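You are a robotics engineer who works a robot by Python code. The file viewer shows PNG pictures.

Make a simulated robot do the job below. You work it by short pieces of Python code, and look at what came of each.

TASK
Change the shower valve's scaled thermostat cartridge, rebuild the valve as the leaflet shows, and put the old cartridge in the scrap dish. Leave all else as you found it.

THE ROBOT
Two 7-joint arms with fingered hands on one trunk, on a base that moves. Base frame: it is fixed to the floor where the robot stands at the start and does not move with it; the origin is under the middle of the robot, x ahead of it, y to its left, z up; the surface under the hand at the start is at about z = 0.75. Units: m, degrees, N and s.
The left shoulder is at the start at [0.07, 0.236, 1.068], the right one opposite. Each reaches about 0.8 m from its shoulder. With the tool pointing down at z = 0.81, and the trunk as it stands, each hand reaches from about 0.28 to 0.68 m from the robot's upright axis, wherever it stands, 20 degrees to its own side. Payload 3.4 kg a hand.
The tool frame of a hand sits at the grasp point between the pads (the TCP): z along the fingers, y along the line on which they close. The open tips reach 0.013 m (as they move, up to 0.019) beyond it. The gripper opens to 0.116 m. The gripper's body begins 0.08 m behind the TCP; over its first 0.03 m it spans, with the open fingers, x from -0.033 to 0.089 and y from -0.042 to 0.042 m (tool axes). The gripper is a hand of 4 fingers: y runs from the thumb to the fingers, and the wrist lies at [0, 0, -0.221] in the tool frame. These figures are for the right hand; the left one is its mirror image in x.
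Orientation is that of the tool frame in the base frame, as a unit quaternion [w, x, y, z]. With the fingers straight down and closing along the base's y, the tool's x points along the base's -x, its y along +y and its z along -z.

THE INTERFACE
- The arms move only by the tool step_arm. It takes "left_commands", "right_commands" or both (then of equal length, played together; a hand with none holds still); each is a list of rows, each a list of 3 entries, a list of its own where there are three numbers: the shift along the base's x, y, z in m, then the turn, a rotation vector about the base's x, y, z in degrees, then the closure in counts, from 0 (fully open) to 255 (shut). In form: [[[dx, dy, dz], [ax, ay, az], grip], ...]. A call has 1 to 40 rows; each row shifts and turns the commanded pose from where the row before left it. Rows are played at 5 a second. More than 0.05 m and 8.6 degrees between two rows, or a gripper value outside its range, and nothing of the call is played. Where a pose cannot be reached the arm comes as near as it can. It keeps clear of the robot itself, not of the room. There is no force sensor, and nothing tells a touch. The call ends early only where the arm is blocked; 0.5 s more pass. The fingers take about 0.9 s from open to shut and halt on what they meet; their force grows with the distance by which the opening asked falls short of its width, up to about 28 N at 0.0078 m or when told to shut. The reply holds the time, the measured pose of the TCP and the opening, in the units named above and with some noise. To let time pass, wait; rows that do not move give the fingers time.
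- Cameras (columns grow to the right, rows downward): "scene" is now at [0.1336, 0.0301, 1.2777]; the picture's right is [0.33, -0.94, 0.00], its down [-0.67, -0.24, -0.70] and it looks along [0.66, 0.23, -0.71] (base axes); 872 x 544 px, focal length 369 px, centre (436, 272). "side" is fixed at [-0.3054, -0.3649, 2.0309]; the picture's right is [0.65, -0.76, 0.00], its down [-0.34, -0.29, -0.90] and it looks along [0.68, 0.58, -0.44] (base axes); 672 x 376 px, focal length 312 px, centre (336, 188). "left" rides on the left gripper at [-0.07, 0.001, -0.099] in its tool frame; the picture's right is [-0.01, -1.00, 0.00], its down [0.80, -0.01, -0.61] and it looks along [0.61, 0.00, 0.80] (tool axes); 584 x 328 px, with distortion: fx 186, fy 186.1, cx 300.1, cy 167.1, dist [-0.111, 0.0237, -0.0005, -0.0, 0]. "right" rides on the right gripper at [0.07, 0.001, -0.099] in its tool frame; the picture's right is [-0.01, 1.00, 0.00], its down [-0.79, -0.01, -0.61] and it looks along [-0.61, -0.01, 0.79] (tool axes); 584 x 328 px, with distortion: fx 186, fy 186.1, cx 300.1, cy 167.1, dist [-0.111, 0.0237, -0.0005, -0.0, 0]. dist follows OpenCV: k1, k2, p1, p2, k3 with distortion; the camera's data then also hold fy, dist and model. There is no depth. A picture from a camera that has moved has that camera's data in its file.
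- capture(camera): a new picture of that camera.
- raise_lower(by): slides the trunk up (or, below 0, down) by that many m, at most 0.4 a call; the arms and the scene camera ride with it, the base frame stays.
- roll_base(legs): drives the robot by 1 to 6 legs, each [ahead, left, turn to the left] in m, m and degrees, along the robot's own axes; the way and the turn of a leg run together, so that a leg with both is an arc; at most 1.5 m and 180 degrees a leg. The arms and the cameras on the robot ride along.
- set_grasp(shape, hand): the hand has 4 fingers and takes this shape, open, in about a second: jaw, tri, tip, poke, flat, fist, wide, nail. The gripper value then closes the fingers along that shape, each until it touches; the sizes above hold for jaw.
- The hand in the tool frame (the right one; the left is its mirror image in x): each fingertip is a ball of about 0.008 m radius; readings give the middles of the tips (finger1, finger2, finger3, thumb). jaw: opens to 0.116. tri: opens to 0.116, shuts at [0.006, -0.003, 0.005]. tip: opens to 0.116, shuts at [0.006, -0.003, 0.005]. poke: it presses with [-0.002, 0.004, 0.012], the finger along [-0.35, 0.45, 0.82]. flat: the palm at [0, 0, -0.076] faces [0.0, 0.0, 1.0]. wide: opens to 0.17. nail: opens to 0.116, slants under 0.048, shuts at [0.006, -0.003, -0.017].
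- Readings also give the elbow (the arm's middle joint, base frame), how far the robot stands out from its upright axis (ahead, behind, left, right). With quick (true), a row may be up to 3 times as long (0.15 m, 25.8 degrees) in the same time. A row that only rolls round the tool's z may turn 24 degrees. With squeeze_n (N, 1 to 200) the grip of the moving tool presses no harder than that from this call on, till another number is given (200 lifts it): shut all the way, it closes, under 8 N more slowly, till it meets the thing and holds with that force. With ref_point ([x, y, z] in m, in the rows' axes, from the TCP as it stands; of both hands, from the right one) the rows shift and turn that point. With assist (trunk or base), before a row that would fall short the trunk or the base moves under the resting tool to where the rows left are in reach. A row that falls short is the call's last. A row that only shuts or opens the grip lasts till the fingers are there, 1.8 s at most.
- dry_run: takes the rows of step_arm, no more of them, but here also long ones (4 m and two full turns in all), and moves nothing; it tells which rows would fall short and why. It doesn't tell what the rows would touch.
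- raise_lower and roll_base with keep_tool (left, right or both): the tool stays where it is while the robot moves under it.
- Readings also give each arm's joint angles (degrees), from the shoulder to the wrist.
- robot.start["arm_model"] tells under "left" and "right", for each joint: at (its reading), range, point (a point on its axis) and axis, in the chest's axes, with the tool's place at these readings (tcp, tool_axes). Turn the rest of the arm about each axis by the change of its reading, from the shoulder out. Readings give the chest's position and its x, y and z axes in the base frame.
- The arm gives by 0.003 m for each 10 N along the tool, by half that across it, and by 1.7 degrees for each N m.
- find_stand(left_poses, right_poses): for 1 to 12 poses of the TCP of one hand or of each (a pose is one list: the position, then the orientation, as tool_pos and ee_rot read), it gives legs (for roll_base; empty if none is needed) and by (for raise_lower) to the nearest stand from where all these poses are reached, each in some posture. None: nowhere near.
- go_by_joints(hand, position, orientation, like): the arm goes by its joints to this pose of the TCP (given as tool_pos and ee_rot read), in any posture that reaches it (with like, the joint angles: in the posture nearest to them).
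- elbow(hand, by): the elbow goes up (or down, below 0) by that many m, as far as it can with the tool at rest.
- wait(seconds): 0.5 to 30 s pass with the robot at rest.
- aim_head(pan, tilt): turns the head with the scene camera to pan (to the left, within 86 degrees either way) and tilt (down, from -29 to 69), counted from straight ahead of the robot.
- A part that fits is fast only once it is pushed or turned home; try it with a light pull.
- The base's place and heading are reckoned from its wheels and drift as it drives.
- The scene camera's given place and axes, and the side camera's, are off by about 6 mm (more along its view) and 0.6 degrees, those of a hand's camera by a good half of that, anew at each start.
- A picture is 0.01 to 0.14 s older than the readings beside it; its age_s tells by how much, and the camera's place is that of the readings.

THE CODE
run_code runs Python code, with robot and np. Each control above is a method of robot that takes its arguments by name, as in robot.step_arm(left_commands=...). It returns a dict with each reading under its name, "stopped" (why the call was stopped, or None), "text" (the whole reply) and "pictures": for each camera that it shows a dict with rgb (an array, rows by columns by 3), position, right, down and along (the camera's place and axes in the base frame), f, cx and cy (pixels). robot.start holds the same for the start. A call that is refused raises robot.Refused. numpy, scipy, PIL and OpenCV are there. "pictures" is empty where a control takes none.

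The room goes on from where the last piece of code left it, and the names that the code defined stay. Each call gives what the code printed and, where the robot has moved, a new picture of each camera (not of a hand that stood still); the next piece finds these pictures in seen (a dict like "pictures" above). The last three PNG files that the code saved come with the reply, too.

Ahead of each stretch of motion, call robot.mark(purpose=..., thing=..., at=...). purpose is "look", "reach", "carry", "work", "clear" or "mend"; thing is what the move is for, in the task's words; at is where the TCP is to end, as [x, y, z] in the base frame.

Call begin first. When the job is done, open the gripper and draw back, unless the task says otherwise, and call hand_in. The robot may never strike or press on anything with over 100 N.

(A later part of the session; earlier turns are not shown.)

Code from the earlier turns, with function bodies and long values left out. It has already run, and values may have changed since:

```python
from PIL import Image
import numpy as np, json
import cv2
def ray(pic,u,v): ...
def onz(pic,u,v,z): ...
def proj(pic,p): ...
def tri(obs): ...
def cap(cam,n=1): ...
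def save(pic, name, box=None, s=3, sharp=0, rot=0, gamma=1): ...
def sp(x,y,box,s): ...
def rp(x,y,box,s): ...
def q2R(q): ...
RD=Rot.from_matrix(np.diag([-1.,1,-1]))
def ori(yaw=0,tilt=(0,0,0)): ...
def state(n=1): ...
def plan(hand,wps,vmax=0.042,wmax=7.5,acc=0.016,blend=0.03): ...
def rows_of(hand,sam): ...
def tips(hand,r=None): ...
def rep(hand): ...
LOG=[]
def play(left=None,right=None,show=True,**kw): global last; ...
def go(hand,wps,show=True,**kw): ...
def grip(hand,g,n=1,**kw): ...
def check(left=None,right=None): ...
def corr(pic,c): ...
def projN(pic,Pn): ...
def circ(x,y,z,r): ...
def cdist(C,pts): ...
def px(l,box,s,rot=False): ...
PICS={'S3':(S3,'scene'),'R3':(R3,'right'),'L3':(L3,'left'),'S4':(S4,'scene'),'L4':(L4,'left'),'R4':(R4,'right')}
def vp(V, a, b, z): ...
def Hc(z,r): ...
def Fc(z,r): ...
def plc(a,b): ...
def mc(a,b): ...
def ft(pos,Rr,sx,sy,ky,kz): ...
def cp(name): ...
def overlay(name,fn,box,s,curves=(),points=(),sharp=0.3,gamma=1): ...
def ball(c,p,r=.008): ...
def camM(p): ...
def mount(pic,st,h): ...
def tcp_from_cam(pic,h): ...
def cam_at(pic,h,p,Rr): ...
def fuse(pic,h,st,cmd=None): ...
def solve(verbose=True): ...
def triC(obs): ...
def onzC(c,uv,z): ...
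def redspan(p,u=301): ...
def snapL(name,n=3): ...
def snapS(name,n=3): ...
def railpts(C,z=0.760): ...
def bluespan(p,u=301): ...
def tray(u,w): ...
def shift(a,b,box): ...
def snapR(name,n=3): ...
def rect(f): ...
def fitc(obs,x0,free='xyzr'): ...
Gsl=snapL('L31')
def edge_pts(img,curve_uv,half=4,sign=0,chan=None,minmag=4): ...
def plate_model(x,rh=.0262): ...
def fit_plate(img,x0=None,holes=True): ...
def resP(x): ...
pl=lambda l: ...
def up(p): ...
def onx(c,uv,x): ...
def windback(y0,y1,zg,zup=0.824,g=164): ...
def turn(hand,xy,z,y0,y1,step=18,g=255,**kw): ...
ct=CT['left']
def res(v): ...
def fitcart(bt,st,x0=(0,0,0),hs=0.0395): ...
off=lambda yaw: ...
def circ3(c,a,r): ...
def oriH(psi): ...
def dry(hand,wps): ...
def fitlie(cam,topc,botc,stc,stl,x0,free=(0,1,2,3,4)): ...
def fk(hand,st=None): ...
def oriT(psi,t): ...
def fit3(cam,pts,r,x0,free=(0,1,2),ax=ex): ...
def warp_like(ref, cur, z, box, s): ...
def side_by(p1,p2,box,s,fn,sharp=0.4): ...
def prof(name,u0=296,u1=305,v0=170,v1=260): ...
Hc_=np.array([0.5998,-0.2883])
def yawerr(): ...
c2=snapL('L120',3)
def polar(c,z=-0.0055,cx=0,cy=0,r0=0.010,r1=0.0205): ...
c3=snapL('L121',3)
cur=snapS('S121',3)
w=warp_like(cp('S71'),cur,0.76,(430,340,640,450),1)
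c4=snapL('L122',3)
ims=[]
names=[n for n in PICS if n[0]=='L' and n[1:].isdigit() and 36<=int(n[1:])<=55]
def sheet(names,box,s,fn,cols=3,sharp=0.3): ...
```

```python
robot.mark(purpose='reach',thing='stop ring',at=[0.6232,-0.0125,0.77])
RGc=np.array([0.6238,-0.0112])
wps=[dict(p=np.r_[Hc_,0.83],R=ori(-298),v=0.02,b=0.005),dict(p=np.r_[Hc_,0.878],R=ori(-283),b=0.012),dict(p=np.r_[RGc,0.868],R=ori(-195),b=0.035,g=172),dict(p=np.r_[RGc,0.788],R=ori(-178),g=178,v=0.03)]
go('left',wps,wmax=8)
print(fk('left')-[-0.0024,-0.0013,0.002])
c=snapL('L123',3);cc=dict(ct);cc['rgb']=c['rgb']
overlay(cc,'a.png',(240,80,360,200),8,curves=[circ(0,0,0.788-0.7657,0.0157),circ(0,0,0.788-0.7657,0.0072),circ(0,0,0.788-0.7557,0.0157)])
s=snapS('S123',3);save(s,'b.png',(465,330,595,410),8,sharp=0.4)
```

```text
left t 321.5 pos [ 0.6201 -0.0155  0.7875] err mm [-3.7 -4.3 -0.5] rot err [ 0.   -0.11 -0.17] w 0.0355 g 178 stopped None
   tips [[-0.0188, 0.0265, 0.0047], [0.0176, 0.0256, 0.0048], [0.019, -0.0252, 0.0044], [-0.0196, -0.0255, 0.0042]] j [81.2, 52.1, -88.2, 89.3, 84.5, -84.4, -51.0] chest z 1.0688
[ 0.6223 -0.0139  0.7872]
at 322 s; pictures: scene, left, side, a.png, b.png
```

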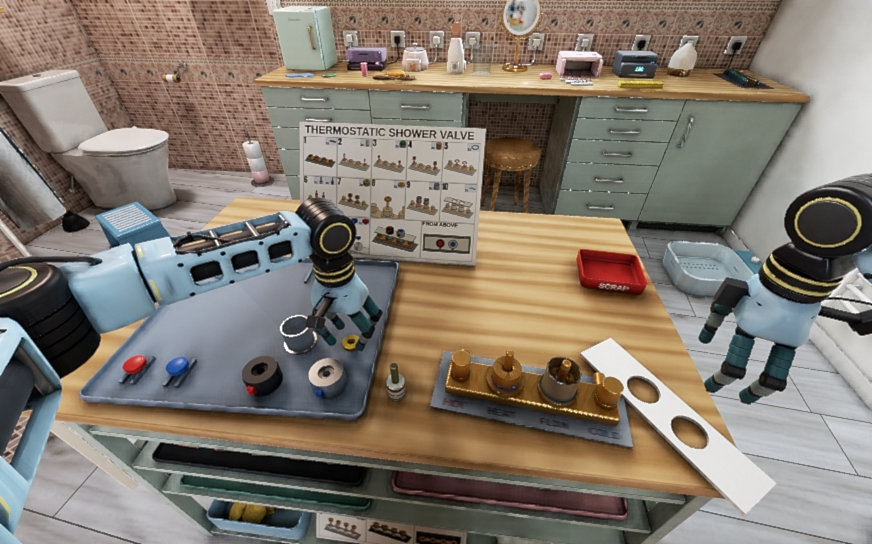

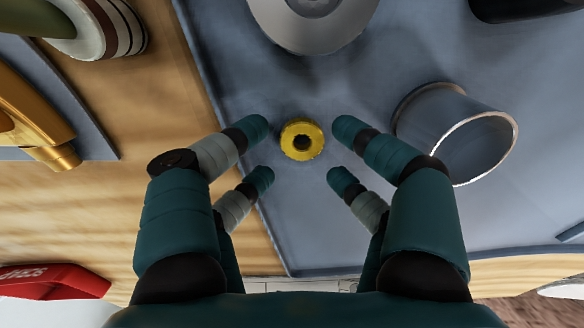

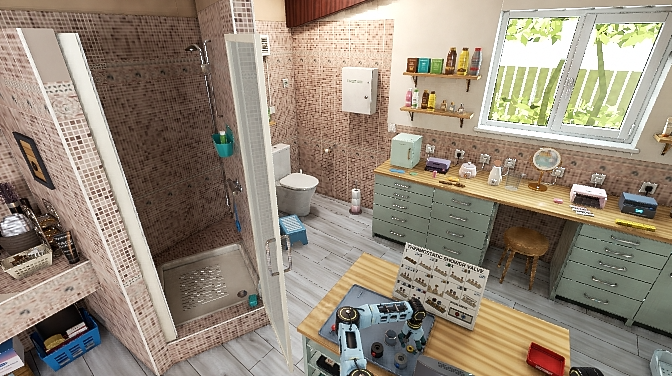

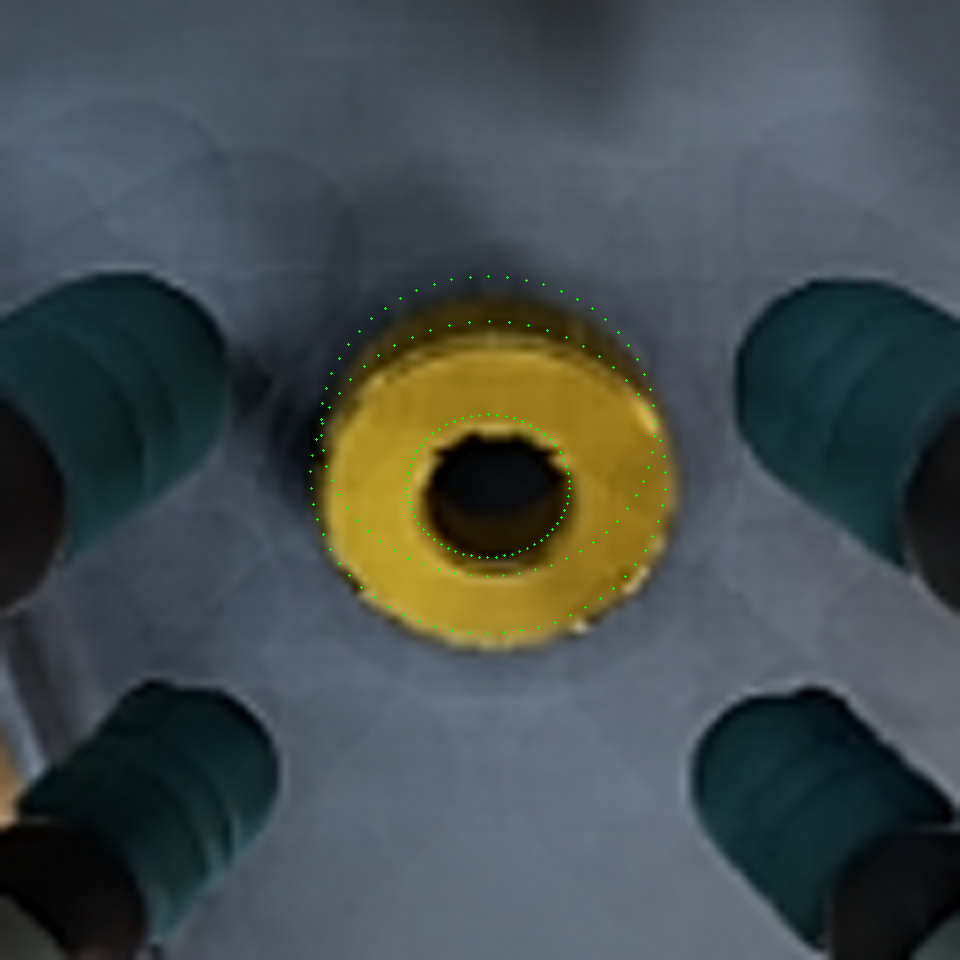

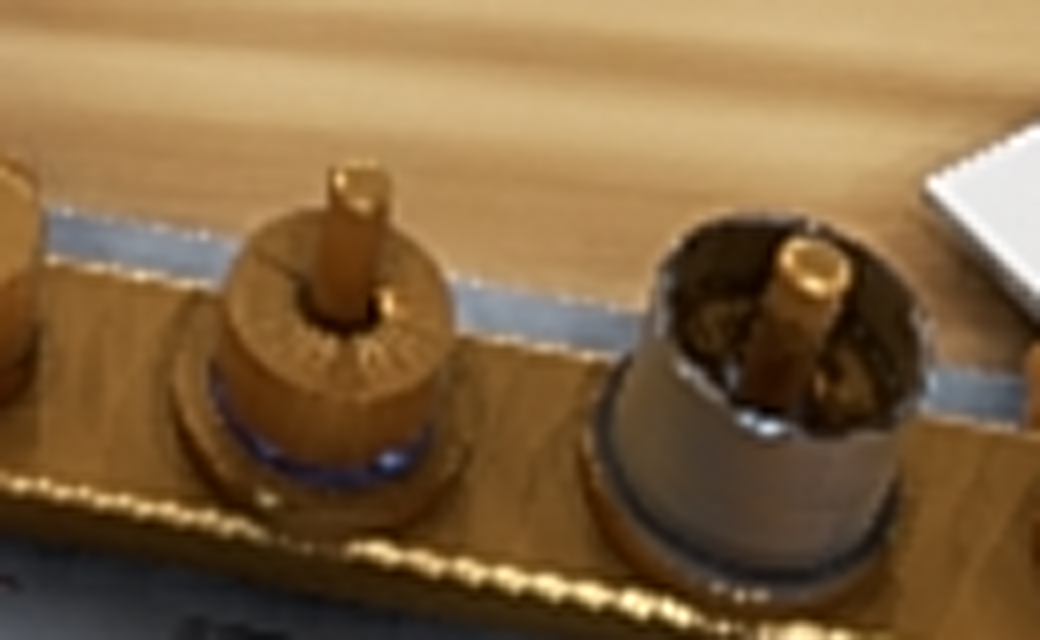

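```python
RGc=RGc+[0.0014,0.0008]
go('left',[dict(p=np.r_[RGc,0.7702],v=0.008,g=185)],show=True)
c0=snapL('L124',2)
grip('left',255,squeeze_n=12)
c=snapL('L125',3);sheet(['L124','L125','L47'],(255,100,350,200),5,'a.png');print(fk('left')-[-0.0024,-0.0013,0.002])
```

```text
left t 322.6 pos [ 0.6226 -0.0126  0.7709] err mm [-2.6 -2.2  0.7] rot err [ 0.   -0.11 -0.17] w 0.0306 g 185 stopped None
   tips [[-0.0188, 0.0239, 0.005], [0.0185, 0.0249, 0.0052], [0.0191, -0.0235, 0.0053], [-0.0186, -0.0234, 0.0058]] j [79.4, 51.4, -88.7, 87.7, 83.6, -82.5, -51.8] chest z 1.0688
left t 324.3 pos [ 0.6231 -0.0123  0.7727] err mm [-2.1 -1.9  2.5] rot err [ 0.   -0.23 -0.17] w 0.0031 g 255 stopped None
   tips [[-0.0195, 0.0071, 0.0029], [0.0192, 0.0055, 0.0041], [0.0192, -0.0068, 0.0026], [-0.0192, -0.0065, 0.0031]] j [79.5, 51.4, -88.6, 87.7, 83.6, -82.6, -51.7] chest z 1.0695
[ 0.6236 -0.0134  0.7719]
at 324 s; pictures: scene, left, side, a.png
```

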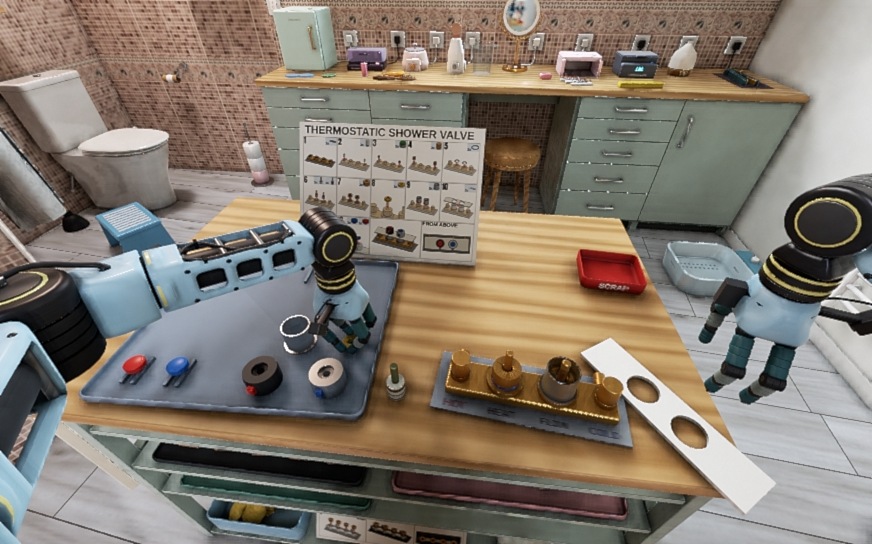

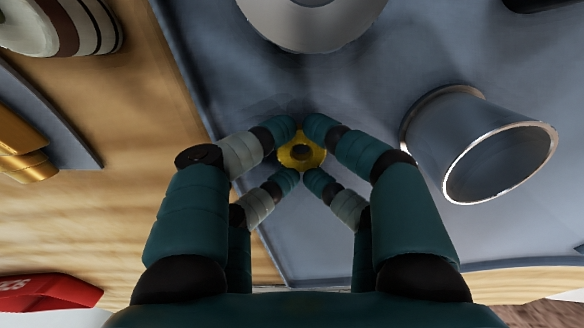

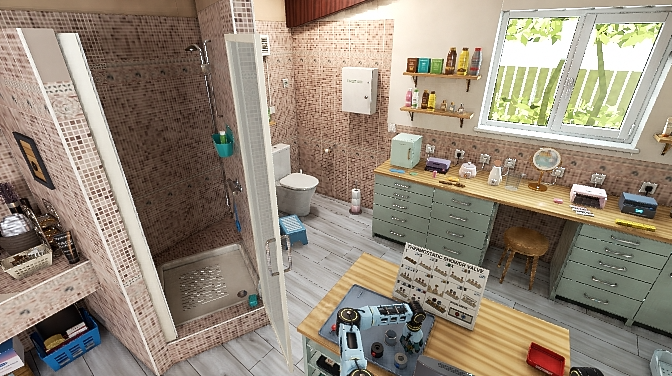

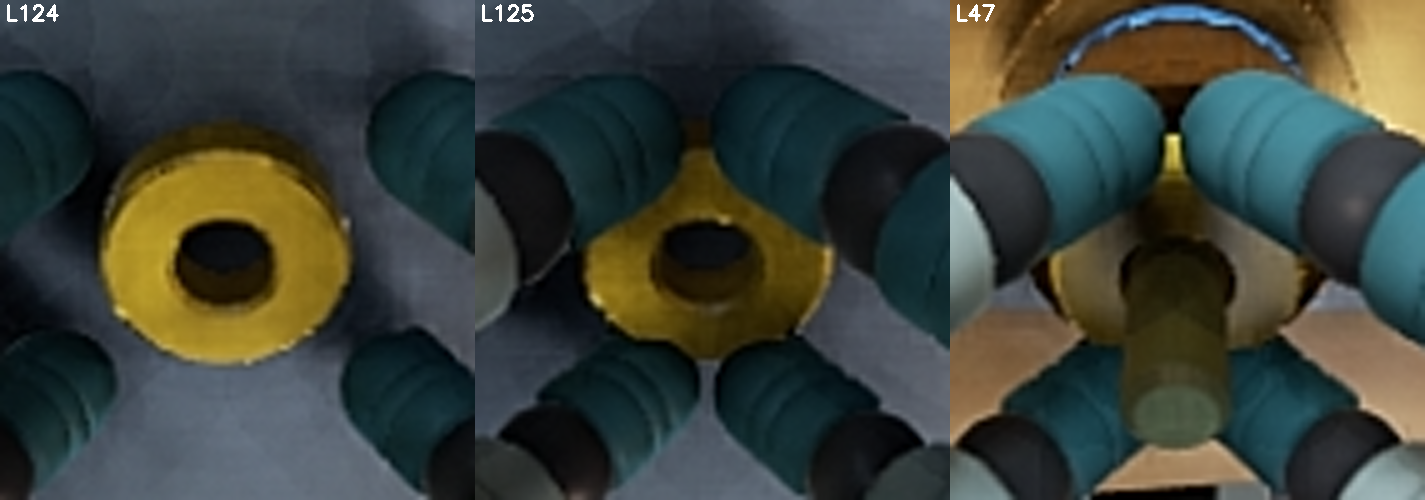

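```python
robot.mark(purpose='carry',thing='stop ring',at=[0.6,-0.288,0.828])
go('left',[dict(p=np.r_[RGc,0.783],v=0.005)])
c=snapL('L126',3);sheet(['L125','L126','L51'],(255,100,350,200),5,'a.png');print(fk('left')-[-0.0024,-0.0013,0.002])
```

```text
left t 325.4 pos [ 0.6231 -0.013   0.7835] err mm [-2.1 -2.6  0.5] rot err [ 0.   -0.11 -0.17] w 0.0012 g 255 stopped None
   tips [[-0.0195, 0.0071, 0.0029], [0.0185, 0.004, 0.0029], [0.0192, -0.0068, 0.0026], [-0.0195, -0.0054, 0.0033]] j [80.4, 51.7, -87.9, 88.4, 84.1, -84.1, -51.5] chest z 1.0697
[ 0.6231 -0.013   0.7831]
at 325 s; pictures: scene, left, side, a.png
```

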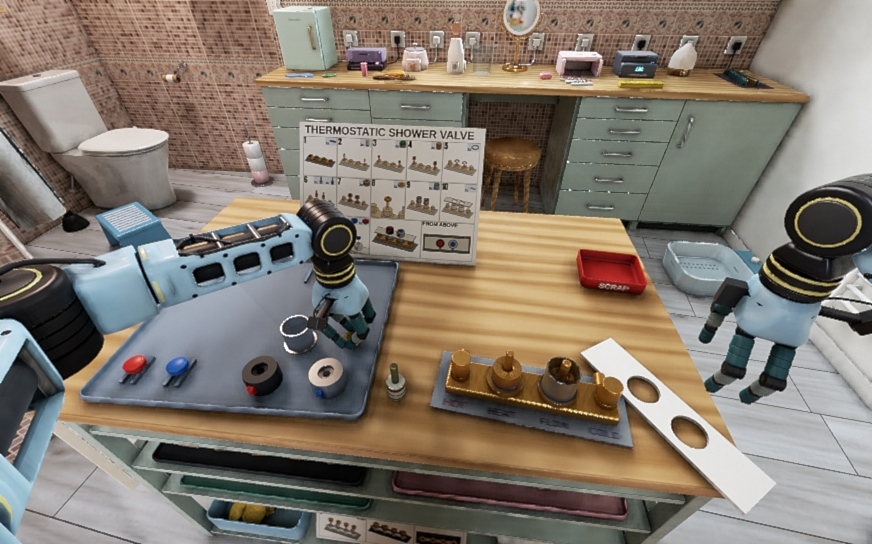

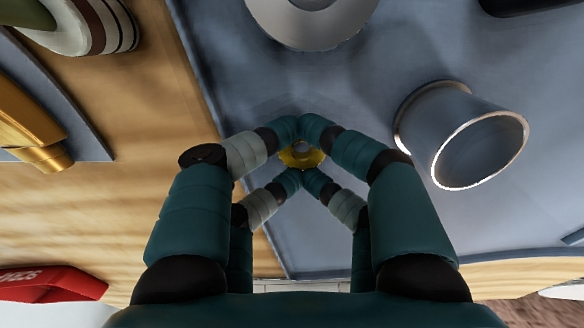

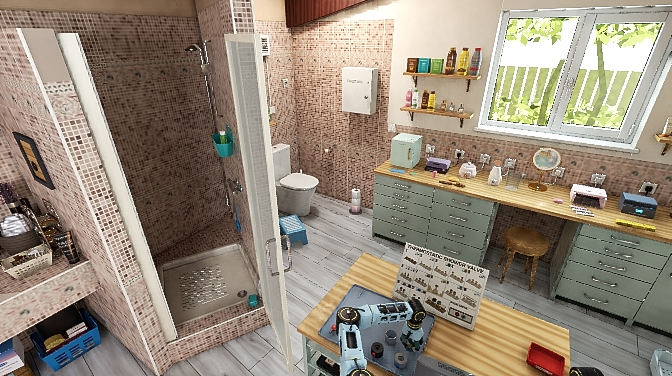

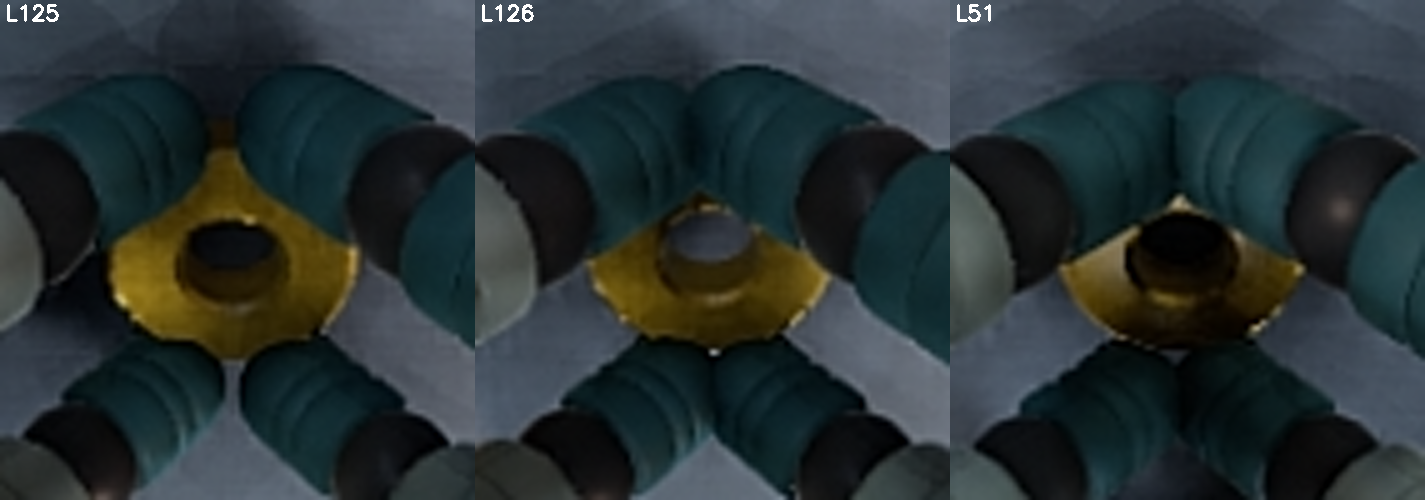

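```python
Pr=np.array([0.6002,-0.2880])
go('left',[dict(p=np.r_[RGc,0.80],v=0.015,b=0.005),dict(p=[0.618,-0.09,0.855],v=0.028,b=0.03),dict(p=[0.604,-0.24,0.886],v=0.028,b=0.02),dict(p=np.r_[Pr,0.886],v=0.02,b=0.008),dict(p=np.r_[Pr,0.873],v=0.008)],acc=0.006)
print(fk('left')-[-0.0024,-0.0013,0.002])
c=snapL('L127',3);cc=dict(ct);cc['rgb']=c['rgb']
overlay(cc,'a.png',(250,70,350,190),9,curves=[circ(0,0,0.873-0.8127,0.0217),circ(0,0,0.873-0.8485,0.006),circ(0,0,0.008,0.0072)])
s=snapS('S127',3);save(s,'b.png',(465,300,565,410),9,sharp=0.4)
```

```text
left t 329.9 pos [ 0.5986 -0.2898  0.8737] err mm [-1.6 -1.8  0.7] rot err [ 0.   -0.23 -0.17] w 0.0011 g 255 stopped None
   tips [[-0.0195, 0.0071, 0.0029], [0.0185, 0.004, 0.0029], [0.0192, -0.0068, 0.0026], [-0.0195, -0.0054, 0.0033]] j [89.1, 11.7, -85.0, 77.8, 87.8, -94.3, -22.4] chest z 1.0766
[ 0.5991 -0.2902  0.8742]
at 330 s; pictures: scene, left, side, a.png, b.png
```

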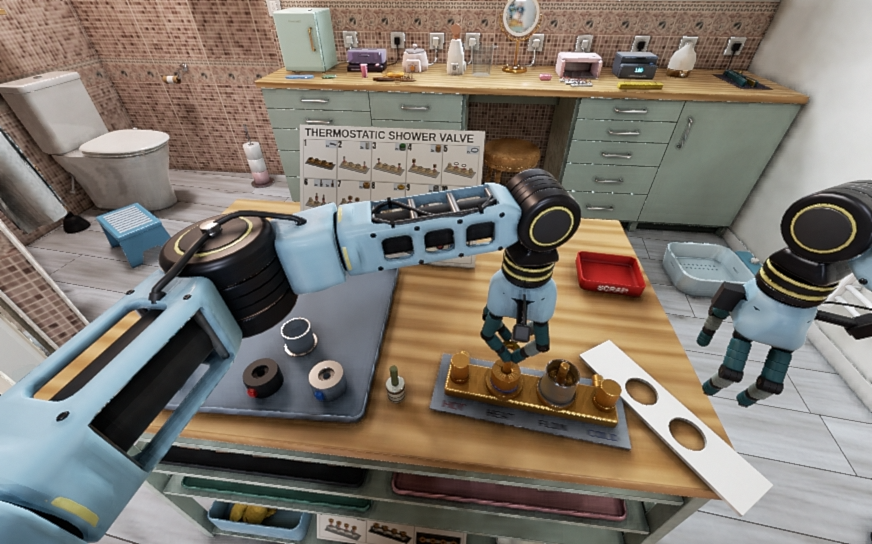

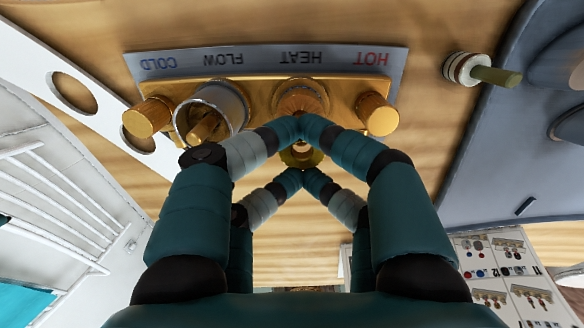

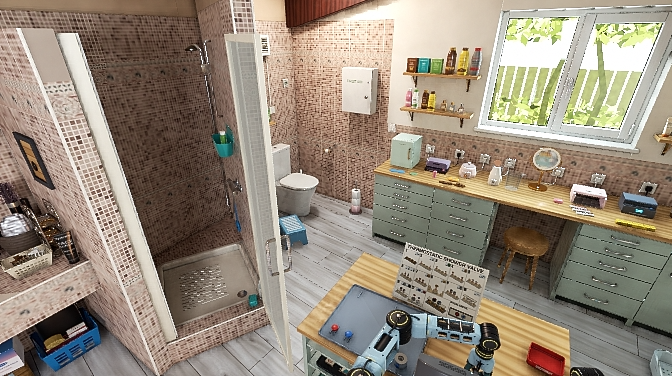

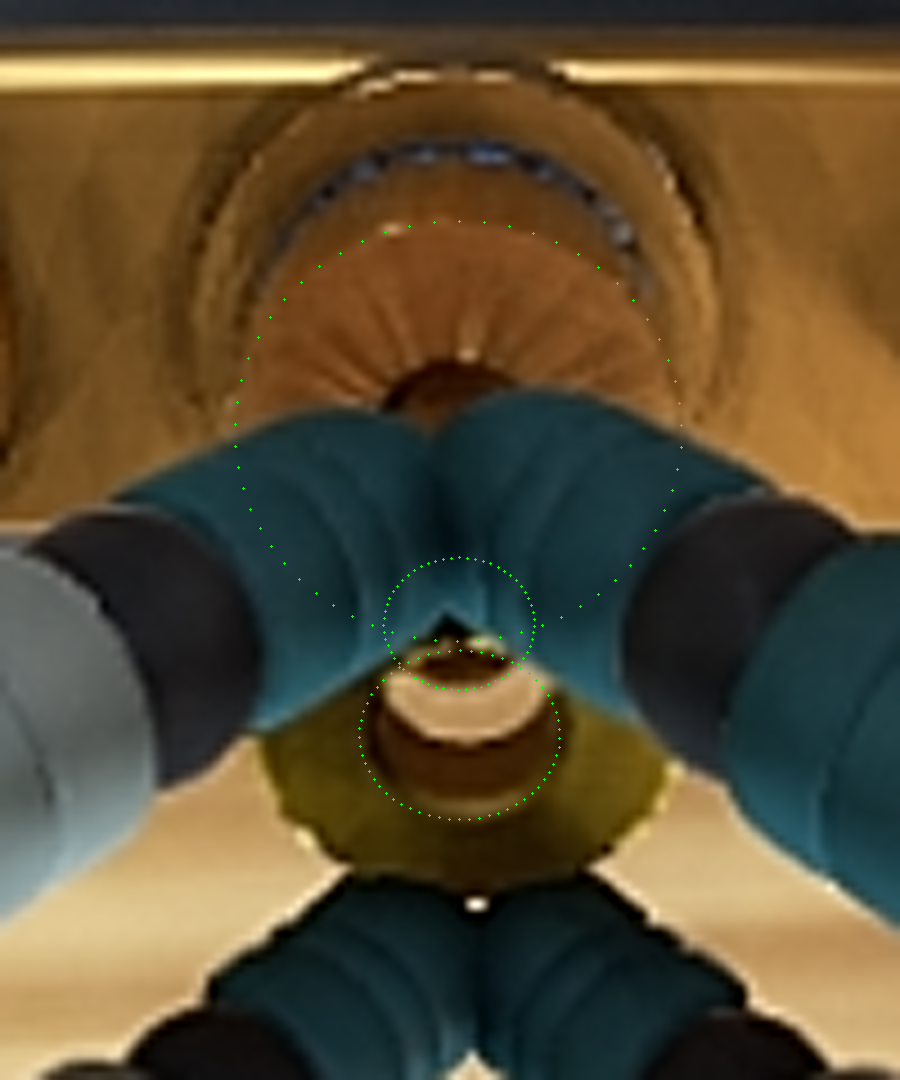

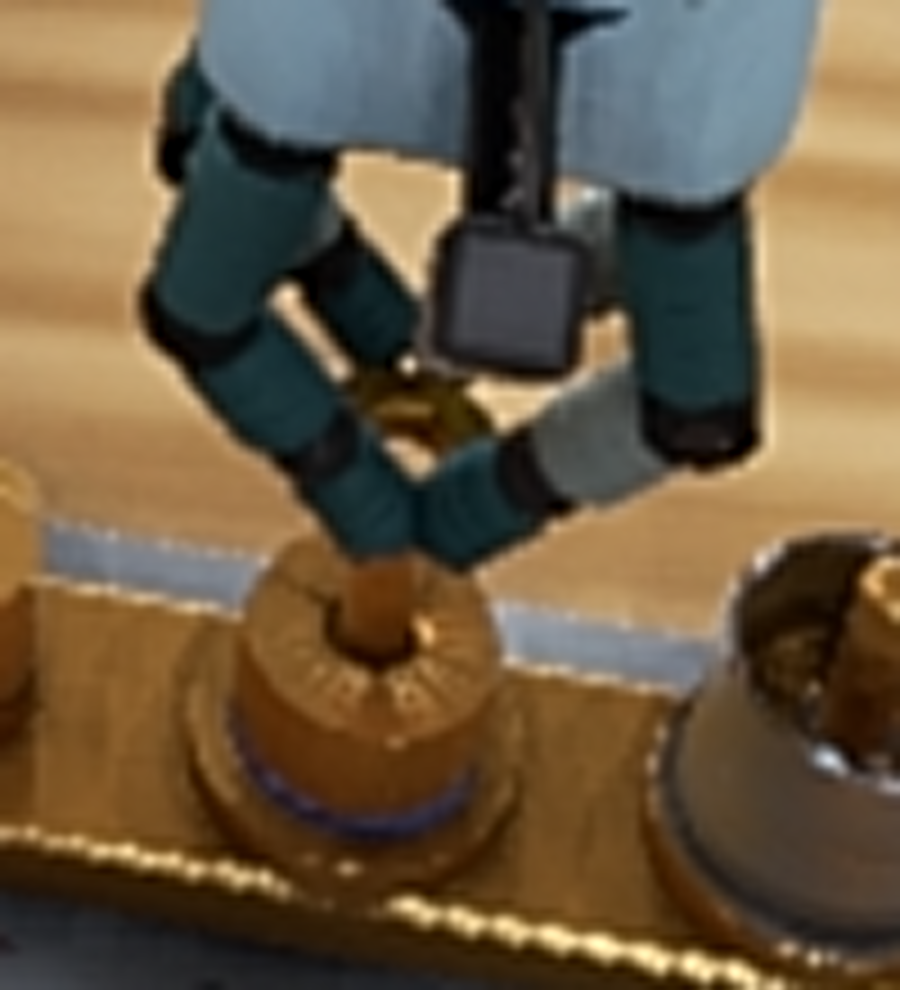

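```python
Pr=Pr+[0,-0.0003]
go('left',[dict(p=np.r_[Pr,0.858],v=0.004,b=0.001),dict(p=np.r_[Pr,0.835],v=0.007)])
print(fk('left')-[-0.0024,-0.0013,0.002])
c=snapL('L128',3);sheet(['L127','L128','L48'],(255,90,350,210),5,'a.png')
```

```text
left t 331.9 pos [ 0.5998 -0.2915  0.8364] err mm [-0.4 -3.2  1.4] rot err [ 0.   -0.23 -0.17] w 0.0005 g 255 stopped None
   tips [[-0.0187, 0.0055, 0.0032], [0.0189, 0.0028, 0.0022], [0.0189, -0.0055, 0.0037], [-0.0196, -0.0029, 0.0031]] j [85.5, 11.4, -86.8, 77.3, 84.9, -91.0, -22.7] chest z 1.0766
[ 0.5999 -0.2923  0.8376]
at 332 s; pictures: scene, left, side, a.png
```

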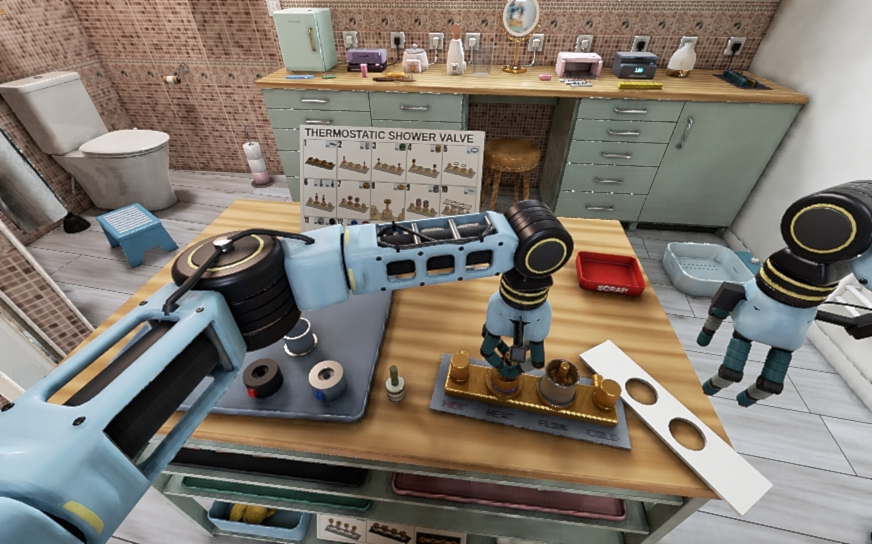

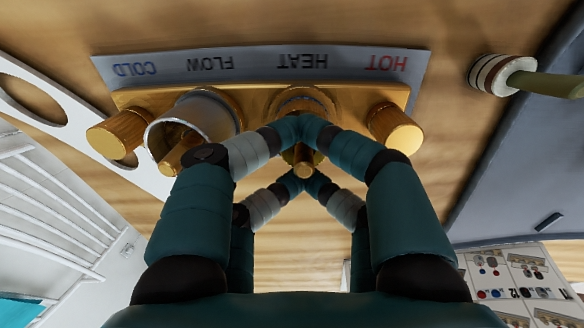

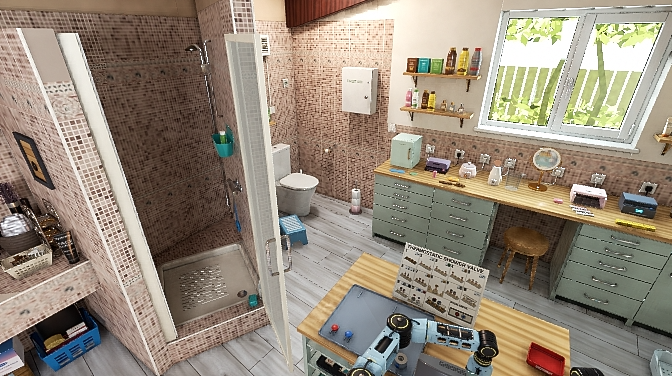

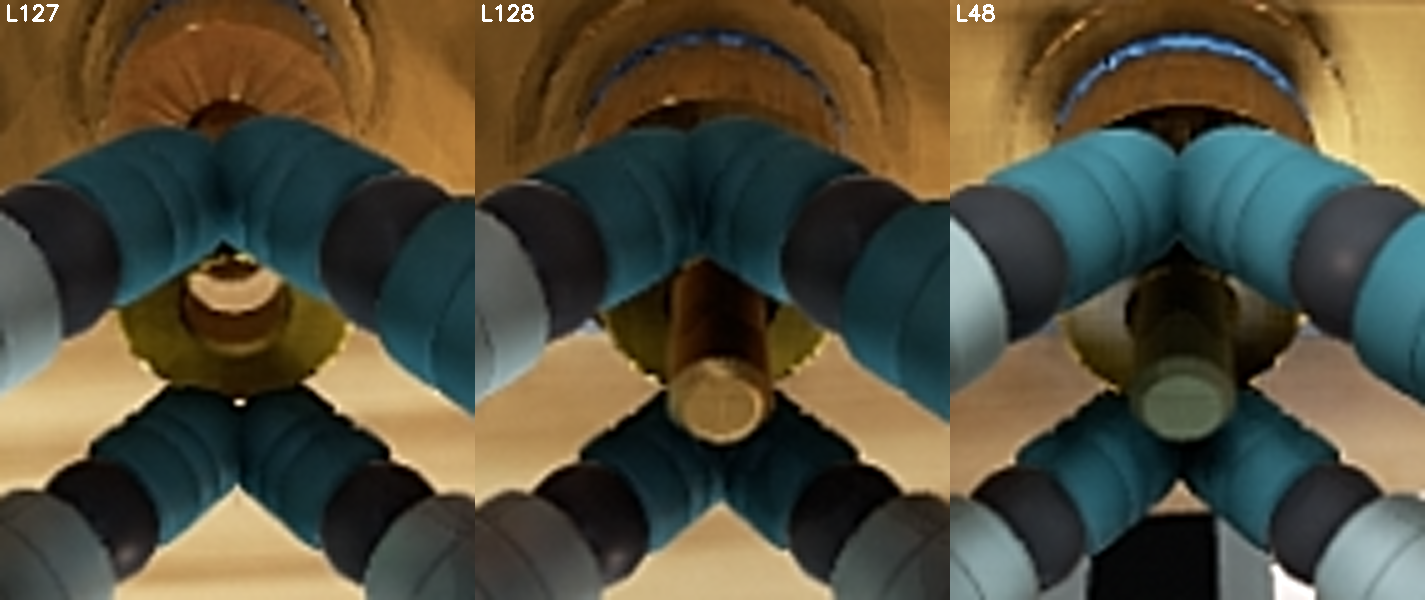

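```python
robot.mark(purpose='work',thing='stop ring',at=[0.6,-0.288,0.827])
Pr=Pr+[-0.0005,0.0008]
go('left',[dict(p=np.r_[Pr,0.826],v=0.003)])
print(fk('left')-[-0.0024,-0.0013,0.002])
c=snapL('L129',3)
play(left=[(np.r_[Pr,0.8285],ori(-178),255),(np.r_[Pr,0.8285],ori(-178),178)])
print(fk('left')-[-0.0024,-0.0013,0.002])
c=snapL('L130',3);sheet(['L129','L130','L46'],(255,90,350,210),5,'a.png')
```

```text
left t 333.0 pos [ 0.5985 -0.2901  0.8339] err mm [-1.2 -2.6  7.9] rot err [-0.22 -0.35 -0.28] w 0.0007 g 255 stopped None
   tips [[-0.0188, 0.0056, 0.003], [0.0189, 0.0028, 0.0022], [0.0189, -0.0055, 0.0037], [-0.0197, -0.0029, 0.0021]] j [84.9, 11.8, -87.0, 77.6, 84.5, -90.4, -22.7] chest z 1.0755
[ 0.5998 -0.291   0.8313]
left t 334.3 pos [ 0.5993 -0.2886  0.8299] err mm [-0.4 -1.1  1.4] rot err [-0.11 -0.23 -0.28] w 0.0367 g 178 stopped None
   tips [[-0.0193, 0.0271, 0.0052], [0.0189, 0.027, 0.0055], [0.0182, -0.0254, 0.0049], [-0.0195, -0.0253, 0.0043]] j [84.7, 12.0, -87.2, 77.9, 84.3, -90.4, -22.6] chest z 1.0754
[ 0.5994 -0.2885  0.8283]
at 334 s; pictures: scene, left, side, a.png
```

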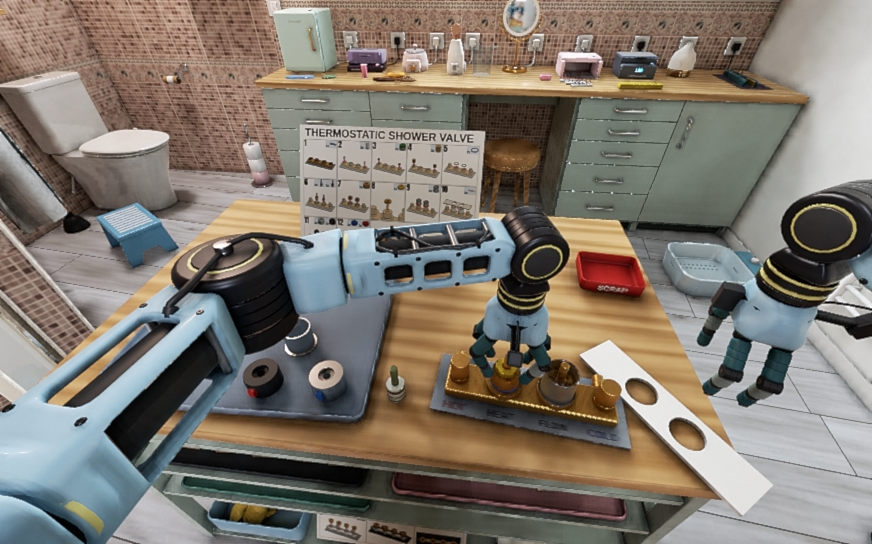

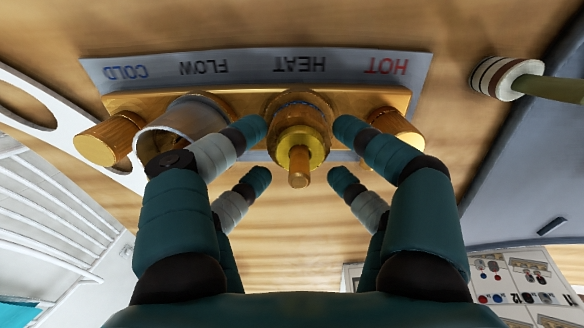

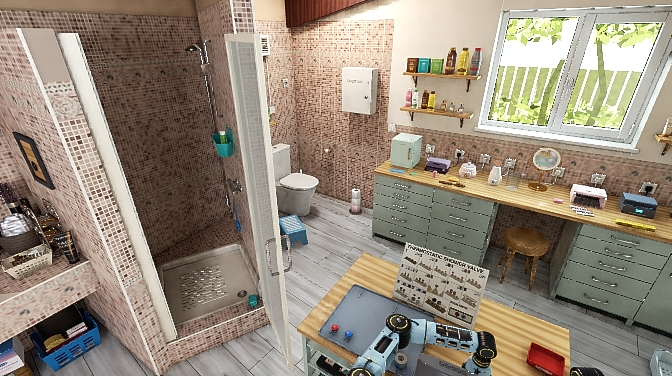

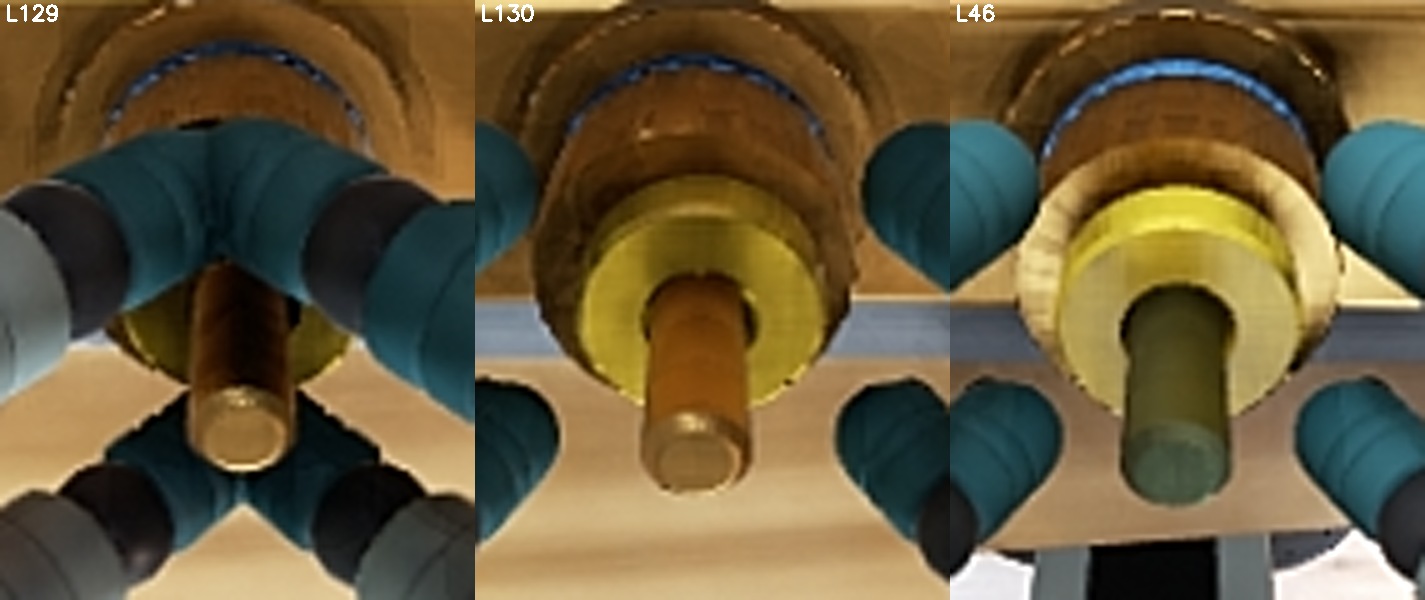

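```python
robot.mark(purpose='reach',thing='chrome sleeve',at=[0.605,0.08,0.7885])
SLc=np.array([0.6065,0.0818])
wps=[dict(p=np.r_[Pr,0.878],R=ori(-172),v=0.025,b=0.012),dict(p=np.r_[SLc,0.872],R=ori(-98),b=0.03,g=130),dict(p=np.r_[SLc,0.822],R=ori(-88),g=125,v=0.025)]
go('left',wps,wmax=8)
print(fk('left')-[-0.0024,-0.0013,0.002])
c=snapL('L131',3);cc=dict(ct);cc['rgb']=c['rgb']
overlay(cc,'a.png',(235,70,365,200),7,curves=[circ(0,0,0.822-0.7997,0.0251),circ(0,0,0.822-0.7557,0.028)])
s=snapS('S131',3);save(s,'b.png',(465,330,595,410),8,sharp=0.4)
sheet([Gsl,'L35','L36'],(240,80,360,220),4,'c.png')
```

```text
left t 338.8 pos [0.6055 0.0806 0.8239] err mm [-1.  -1.2  1.9] rot err [ 0.08 -0.08 -0.38] w 0.058 g 125 stopped None
   tips [[-0.0196, 0.0365, 0.005], [0.02, 0.0363, 0.0045], [0.0189, -0.037, 0.0044], [-0.0197, -0.0379, 0.0037]] j [75.5, 63.7, -76.4, 89.2, 83.5, -90.3, 26.5] chest z 1.0777
[0.6059 0.0809 0.8238]
at 339 s; pictures: scene, left, side, a.png, b.png, c.png
```

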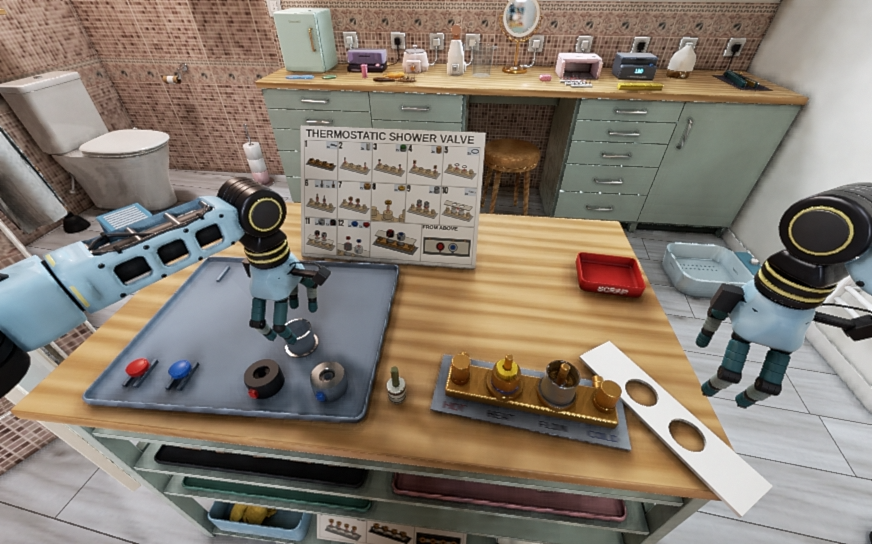

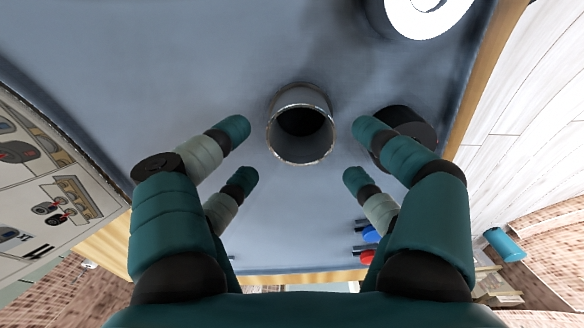

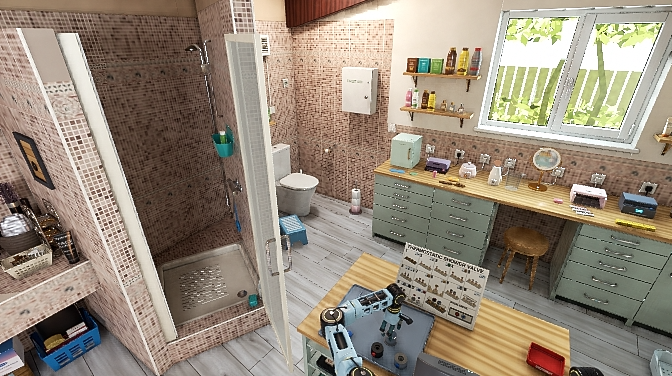

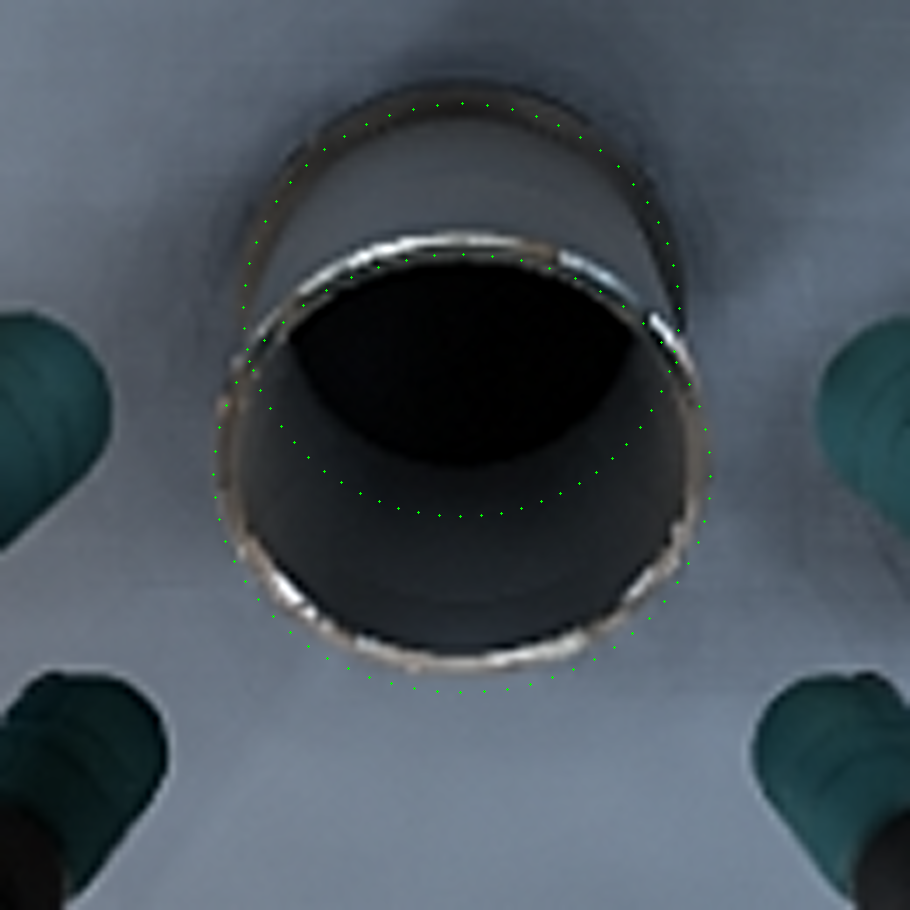

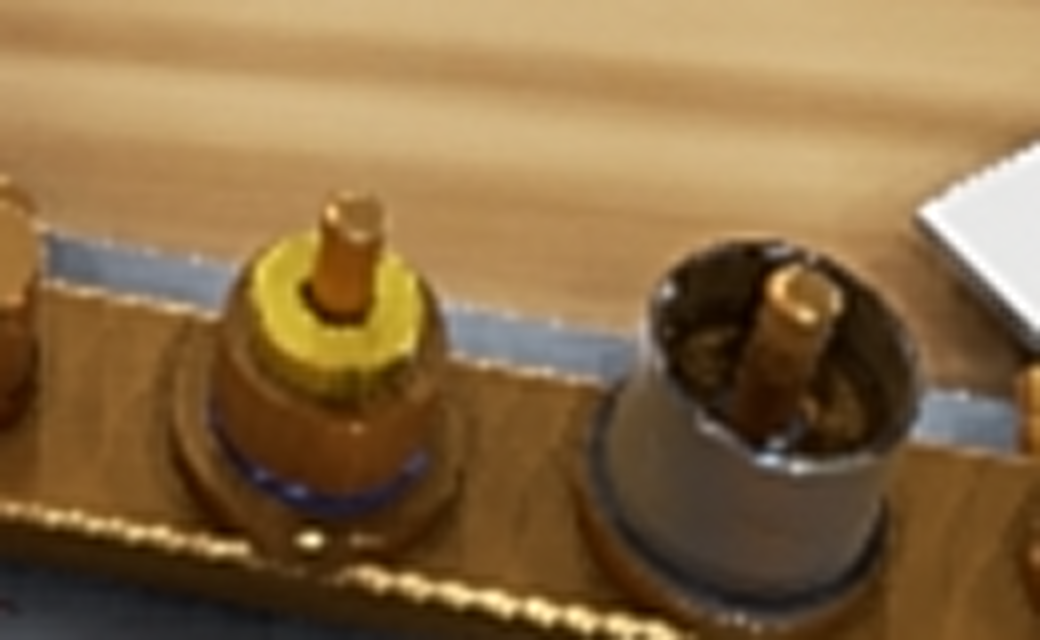

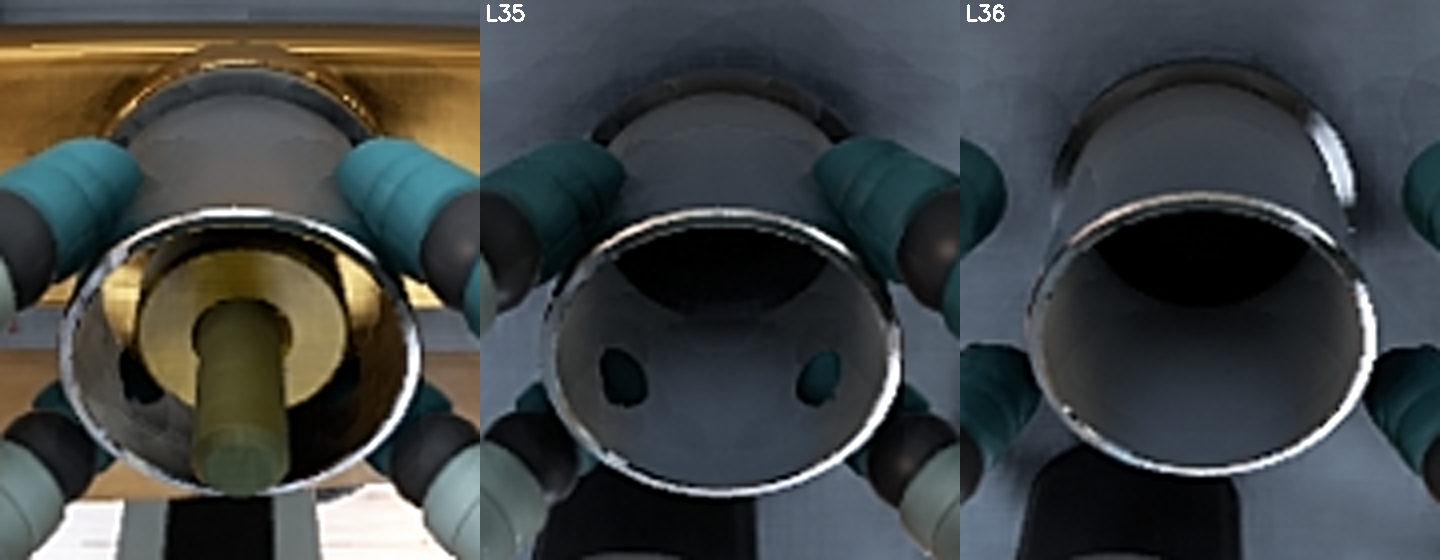

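```python
SLc=SLc+[0,-0.0011]
go('left',[dict(p=np.r_[SLc,0.7925],v=0.014,g=145)],show=False)
grip('left',255,squeeze_n=9)
print(fk('left')-[-0.0024,-0.0013,0.002])
c=snapL('L132',3);sheet(['L132','L35'],(240,80,360,220),5,'a.png',cols=2)
```

```text
left t 341.4 pos [0.6047 0.0785 0.796 ] err mm [-1.8 -2.2  3.5] rot err [ 0.08 -0.08 -0.38] w 0.0334 g 255 stopped None
   tips [[-0.0187, 0.024, 0.0049], [0.0186, 0.0243, 0.0038], [0.0194, -0.024, 0.0037], [-0.0193, -0.0233, 0.0037]] j [73.4, 63.2, -77.2, 88.8, 82.5, -87.6, 26.6] chest z 1.0704
[0.6061 0.0783 0.7955]
at 341 s; pictures: scene, left, side, a.png
```

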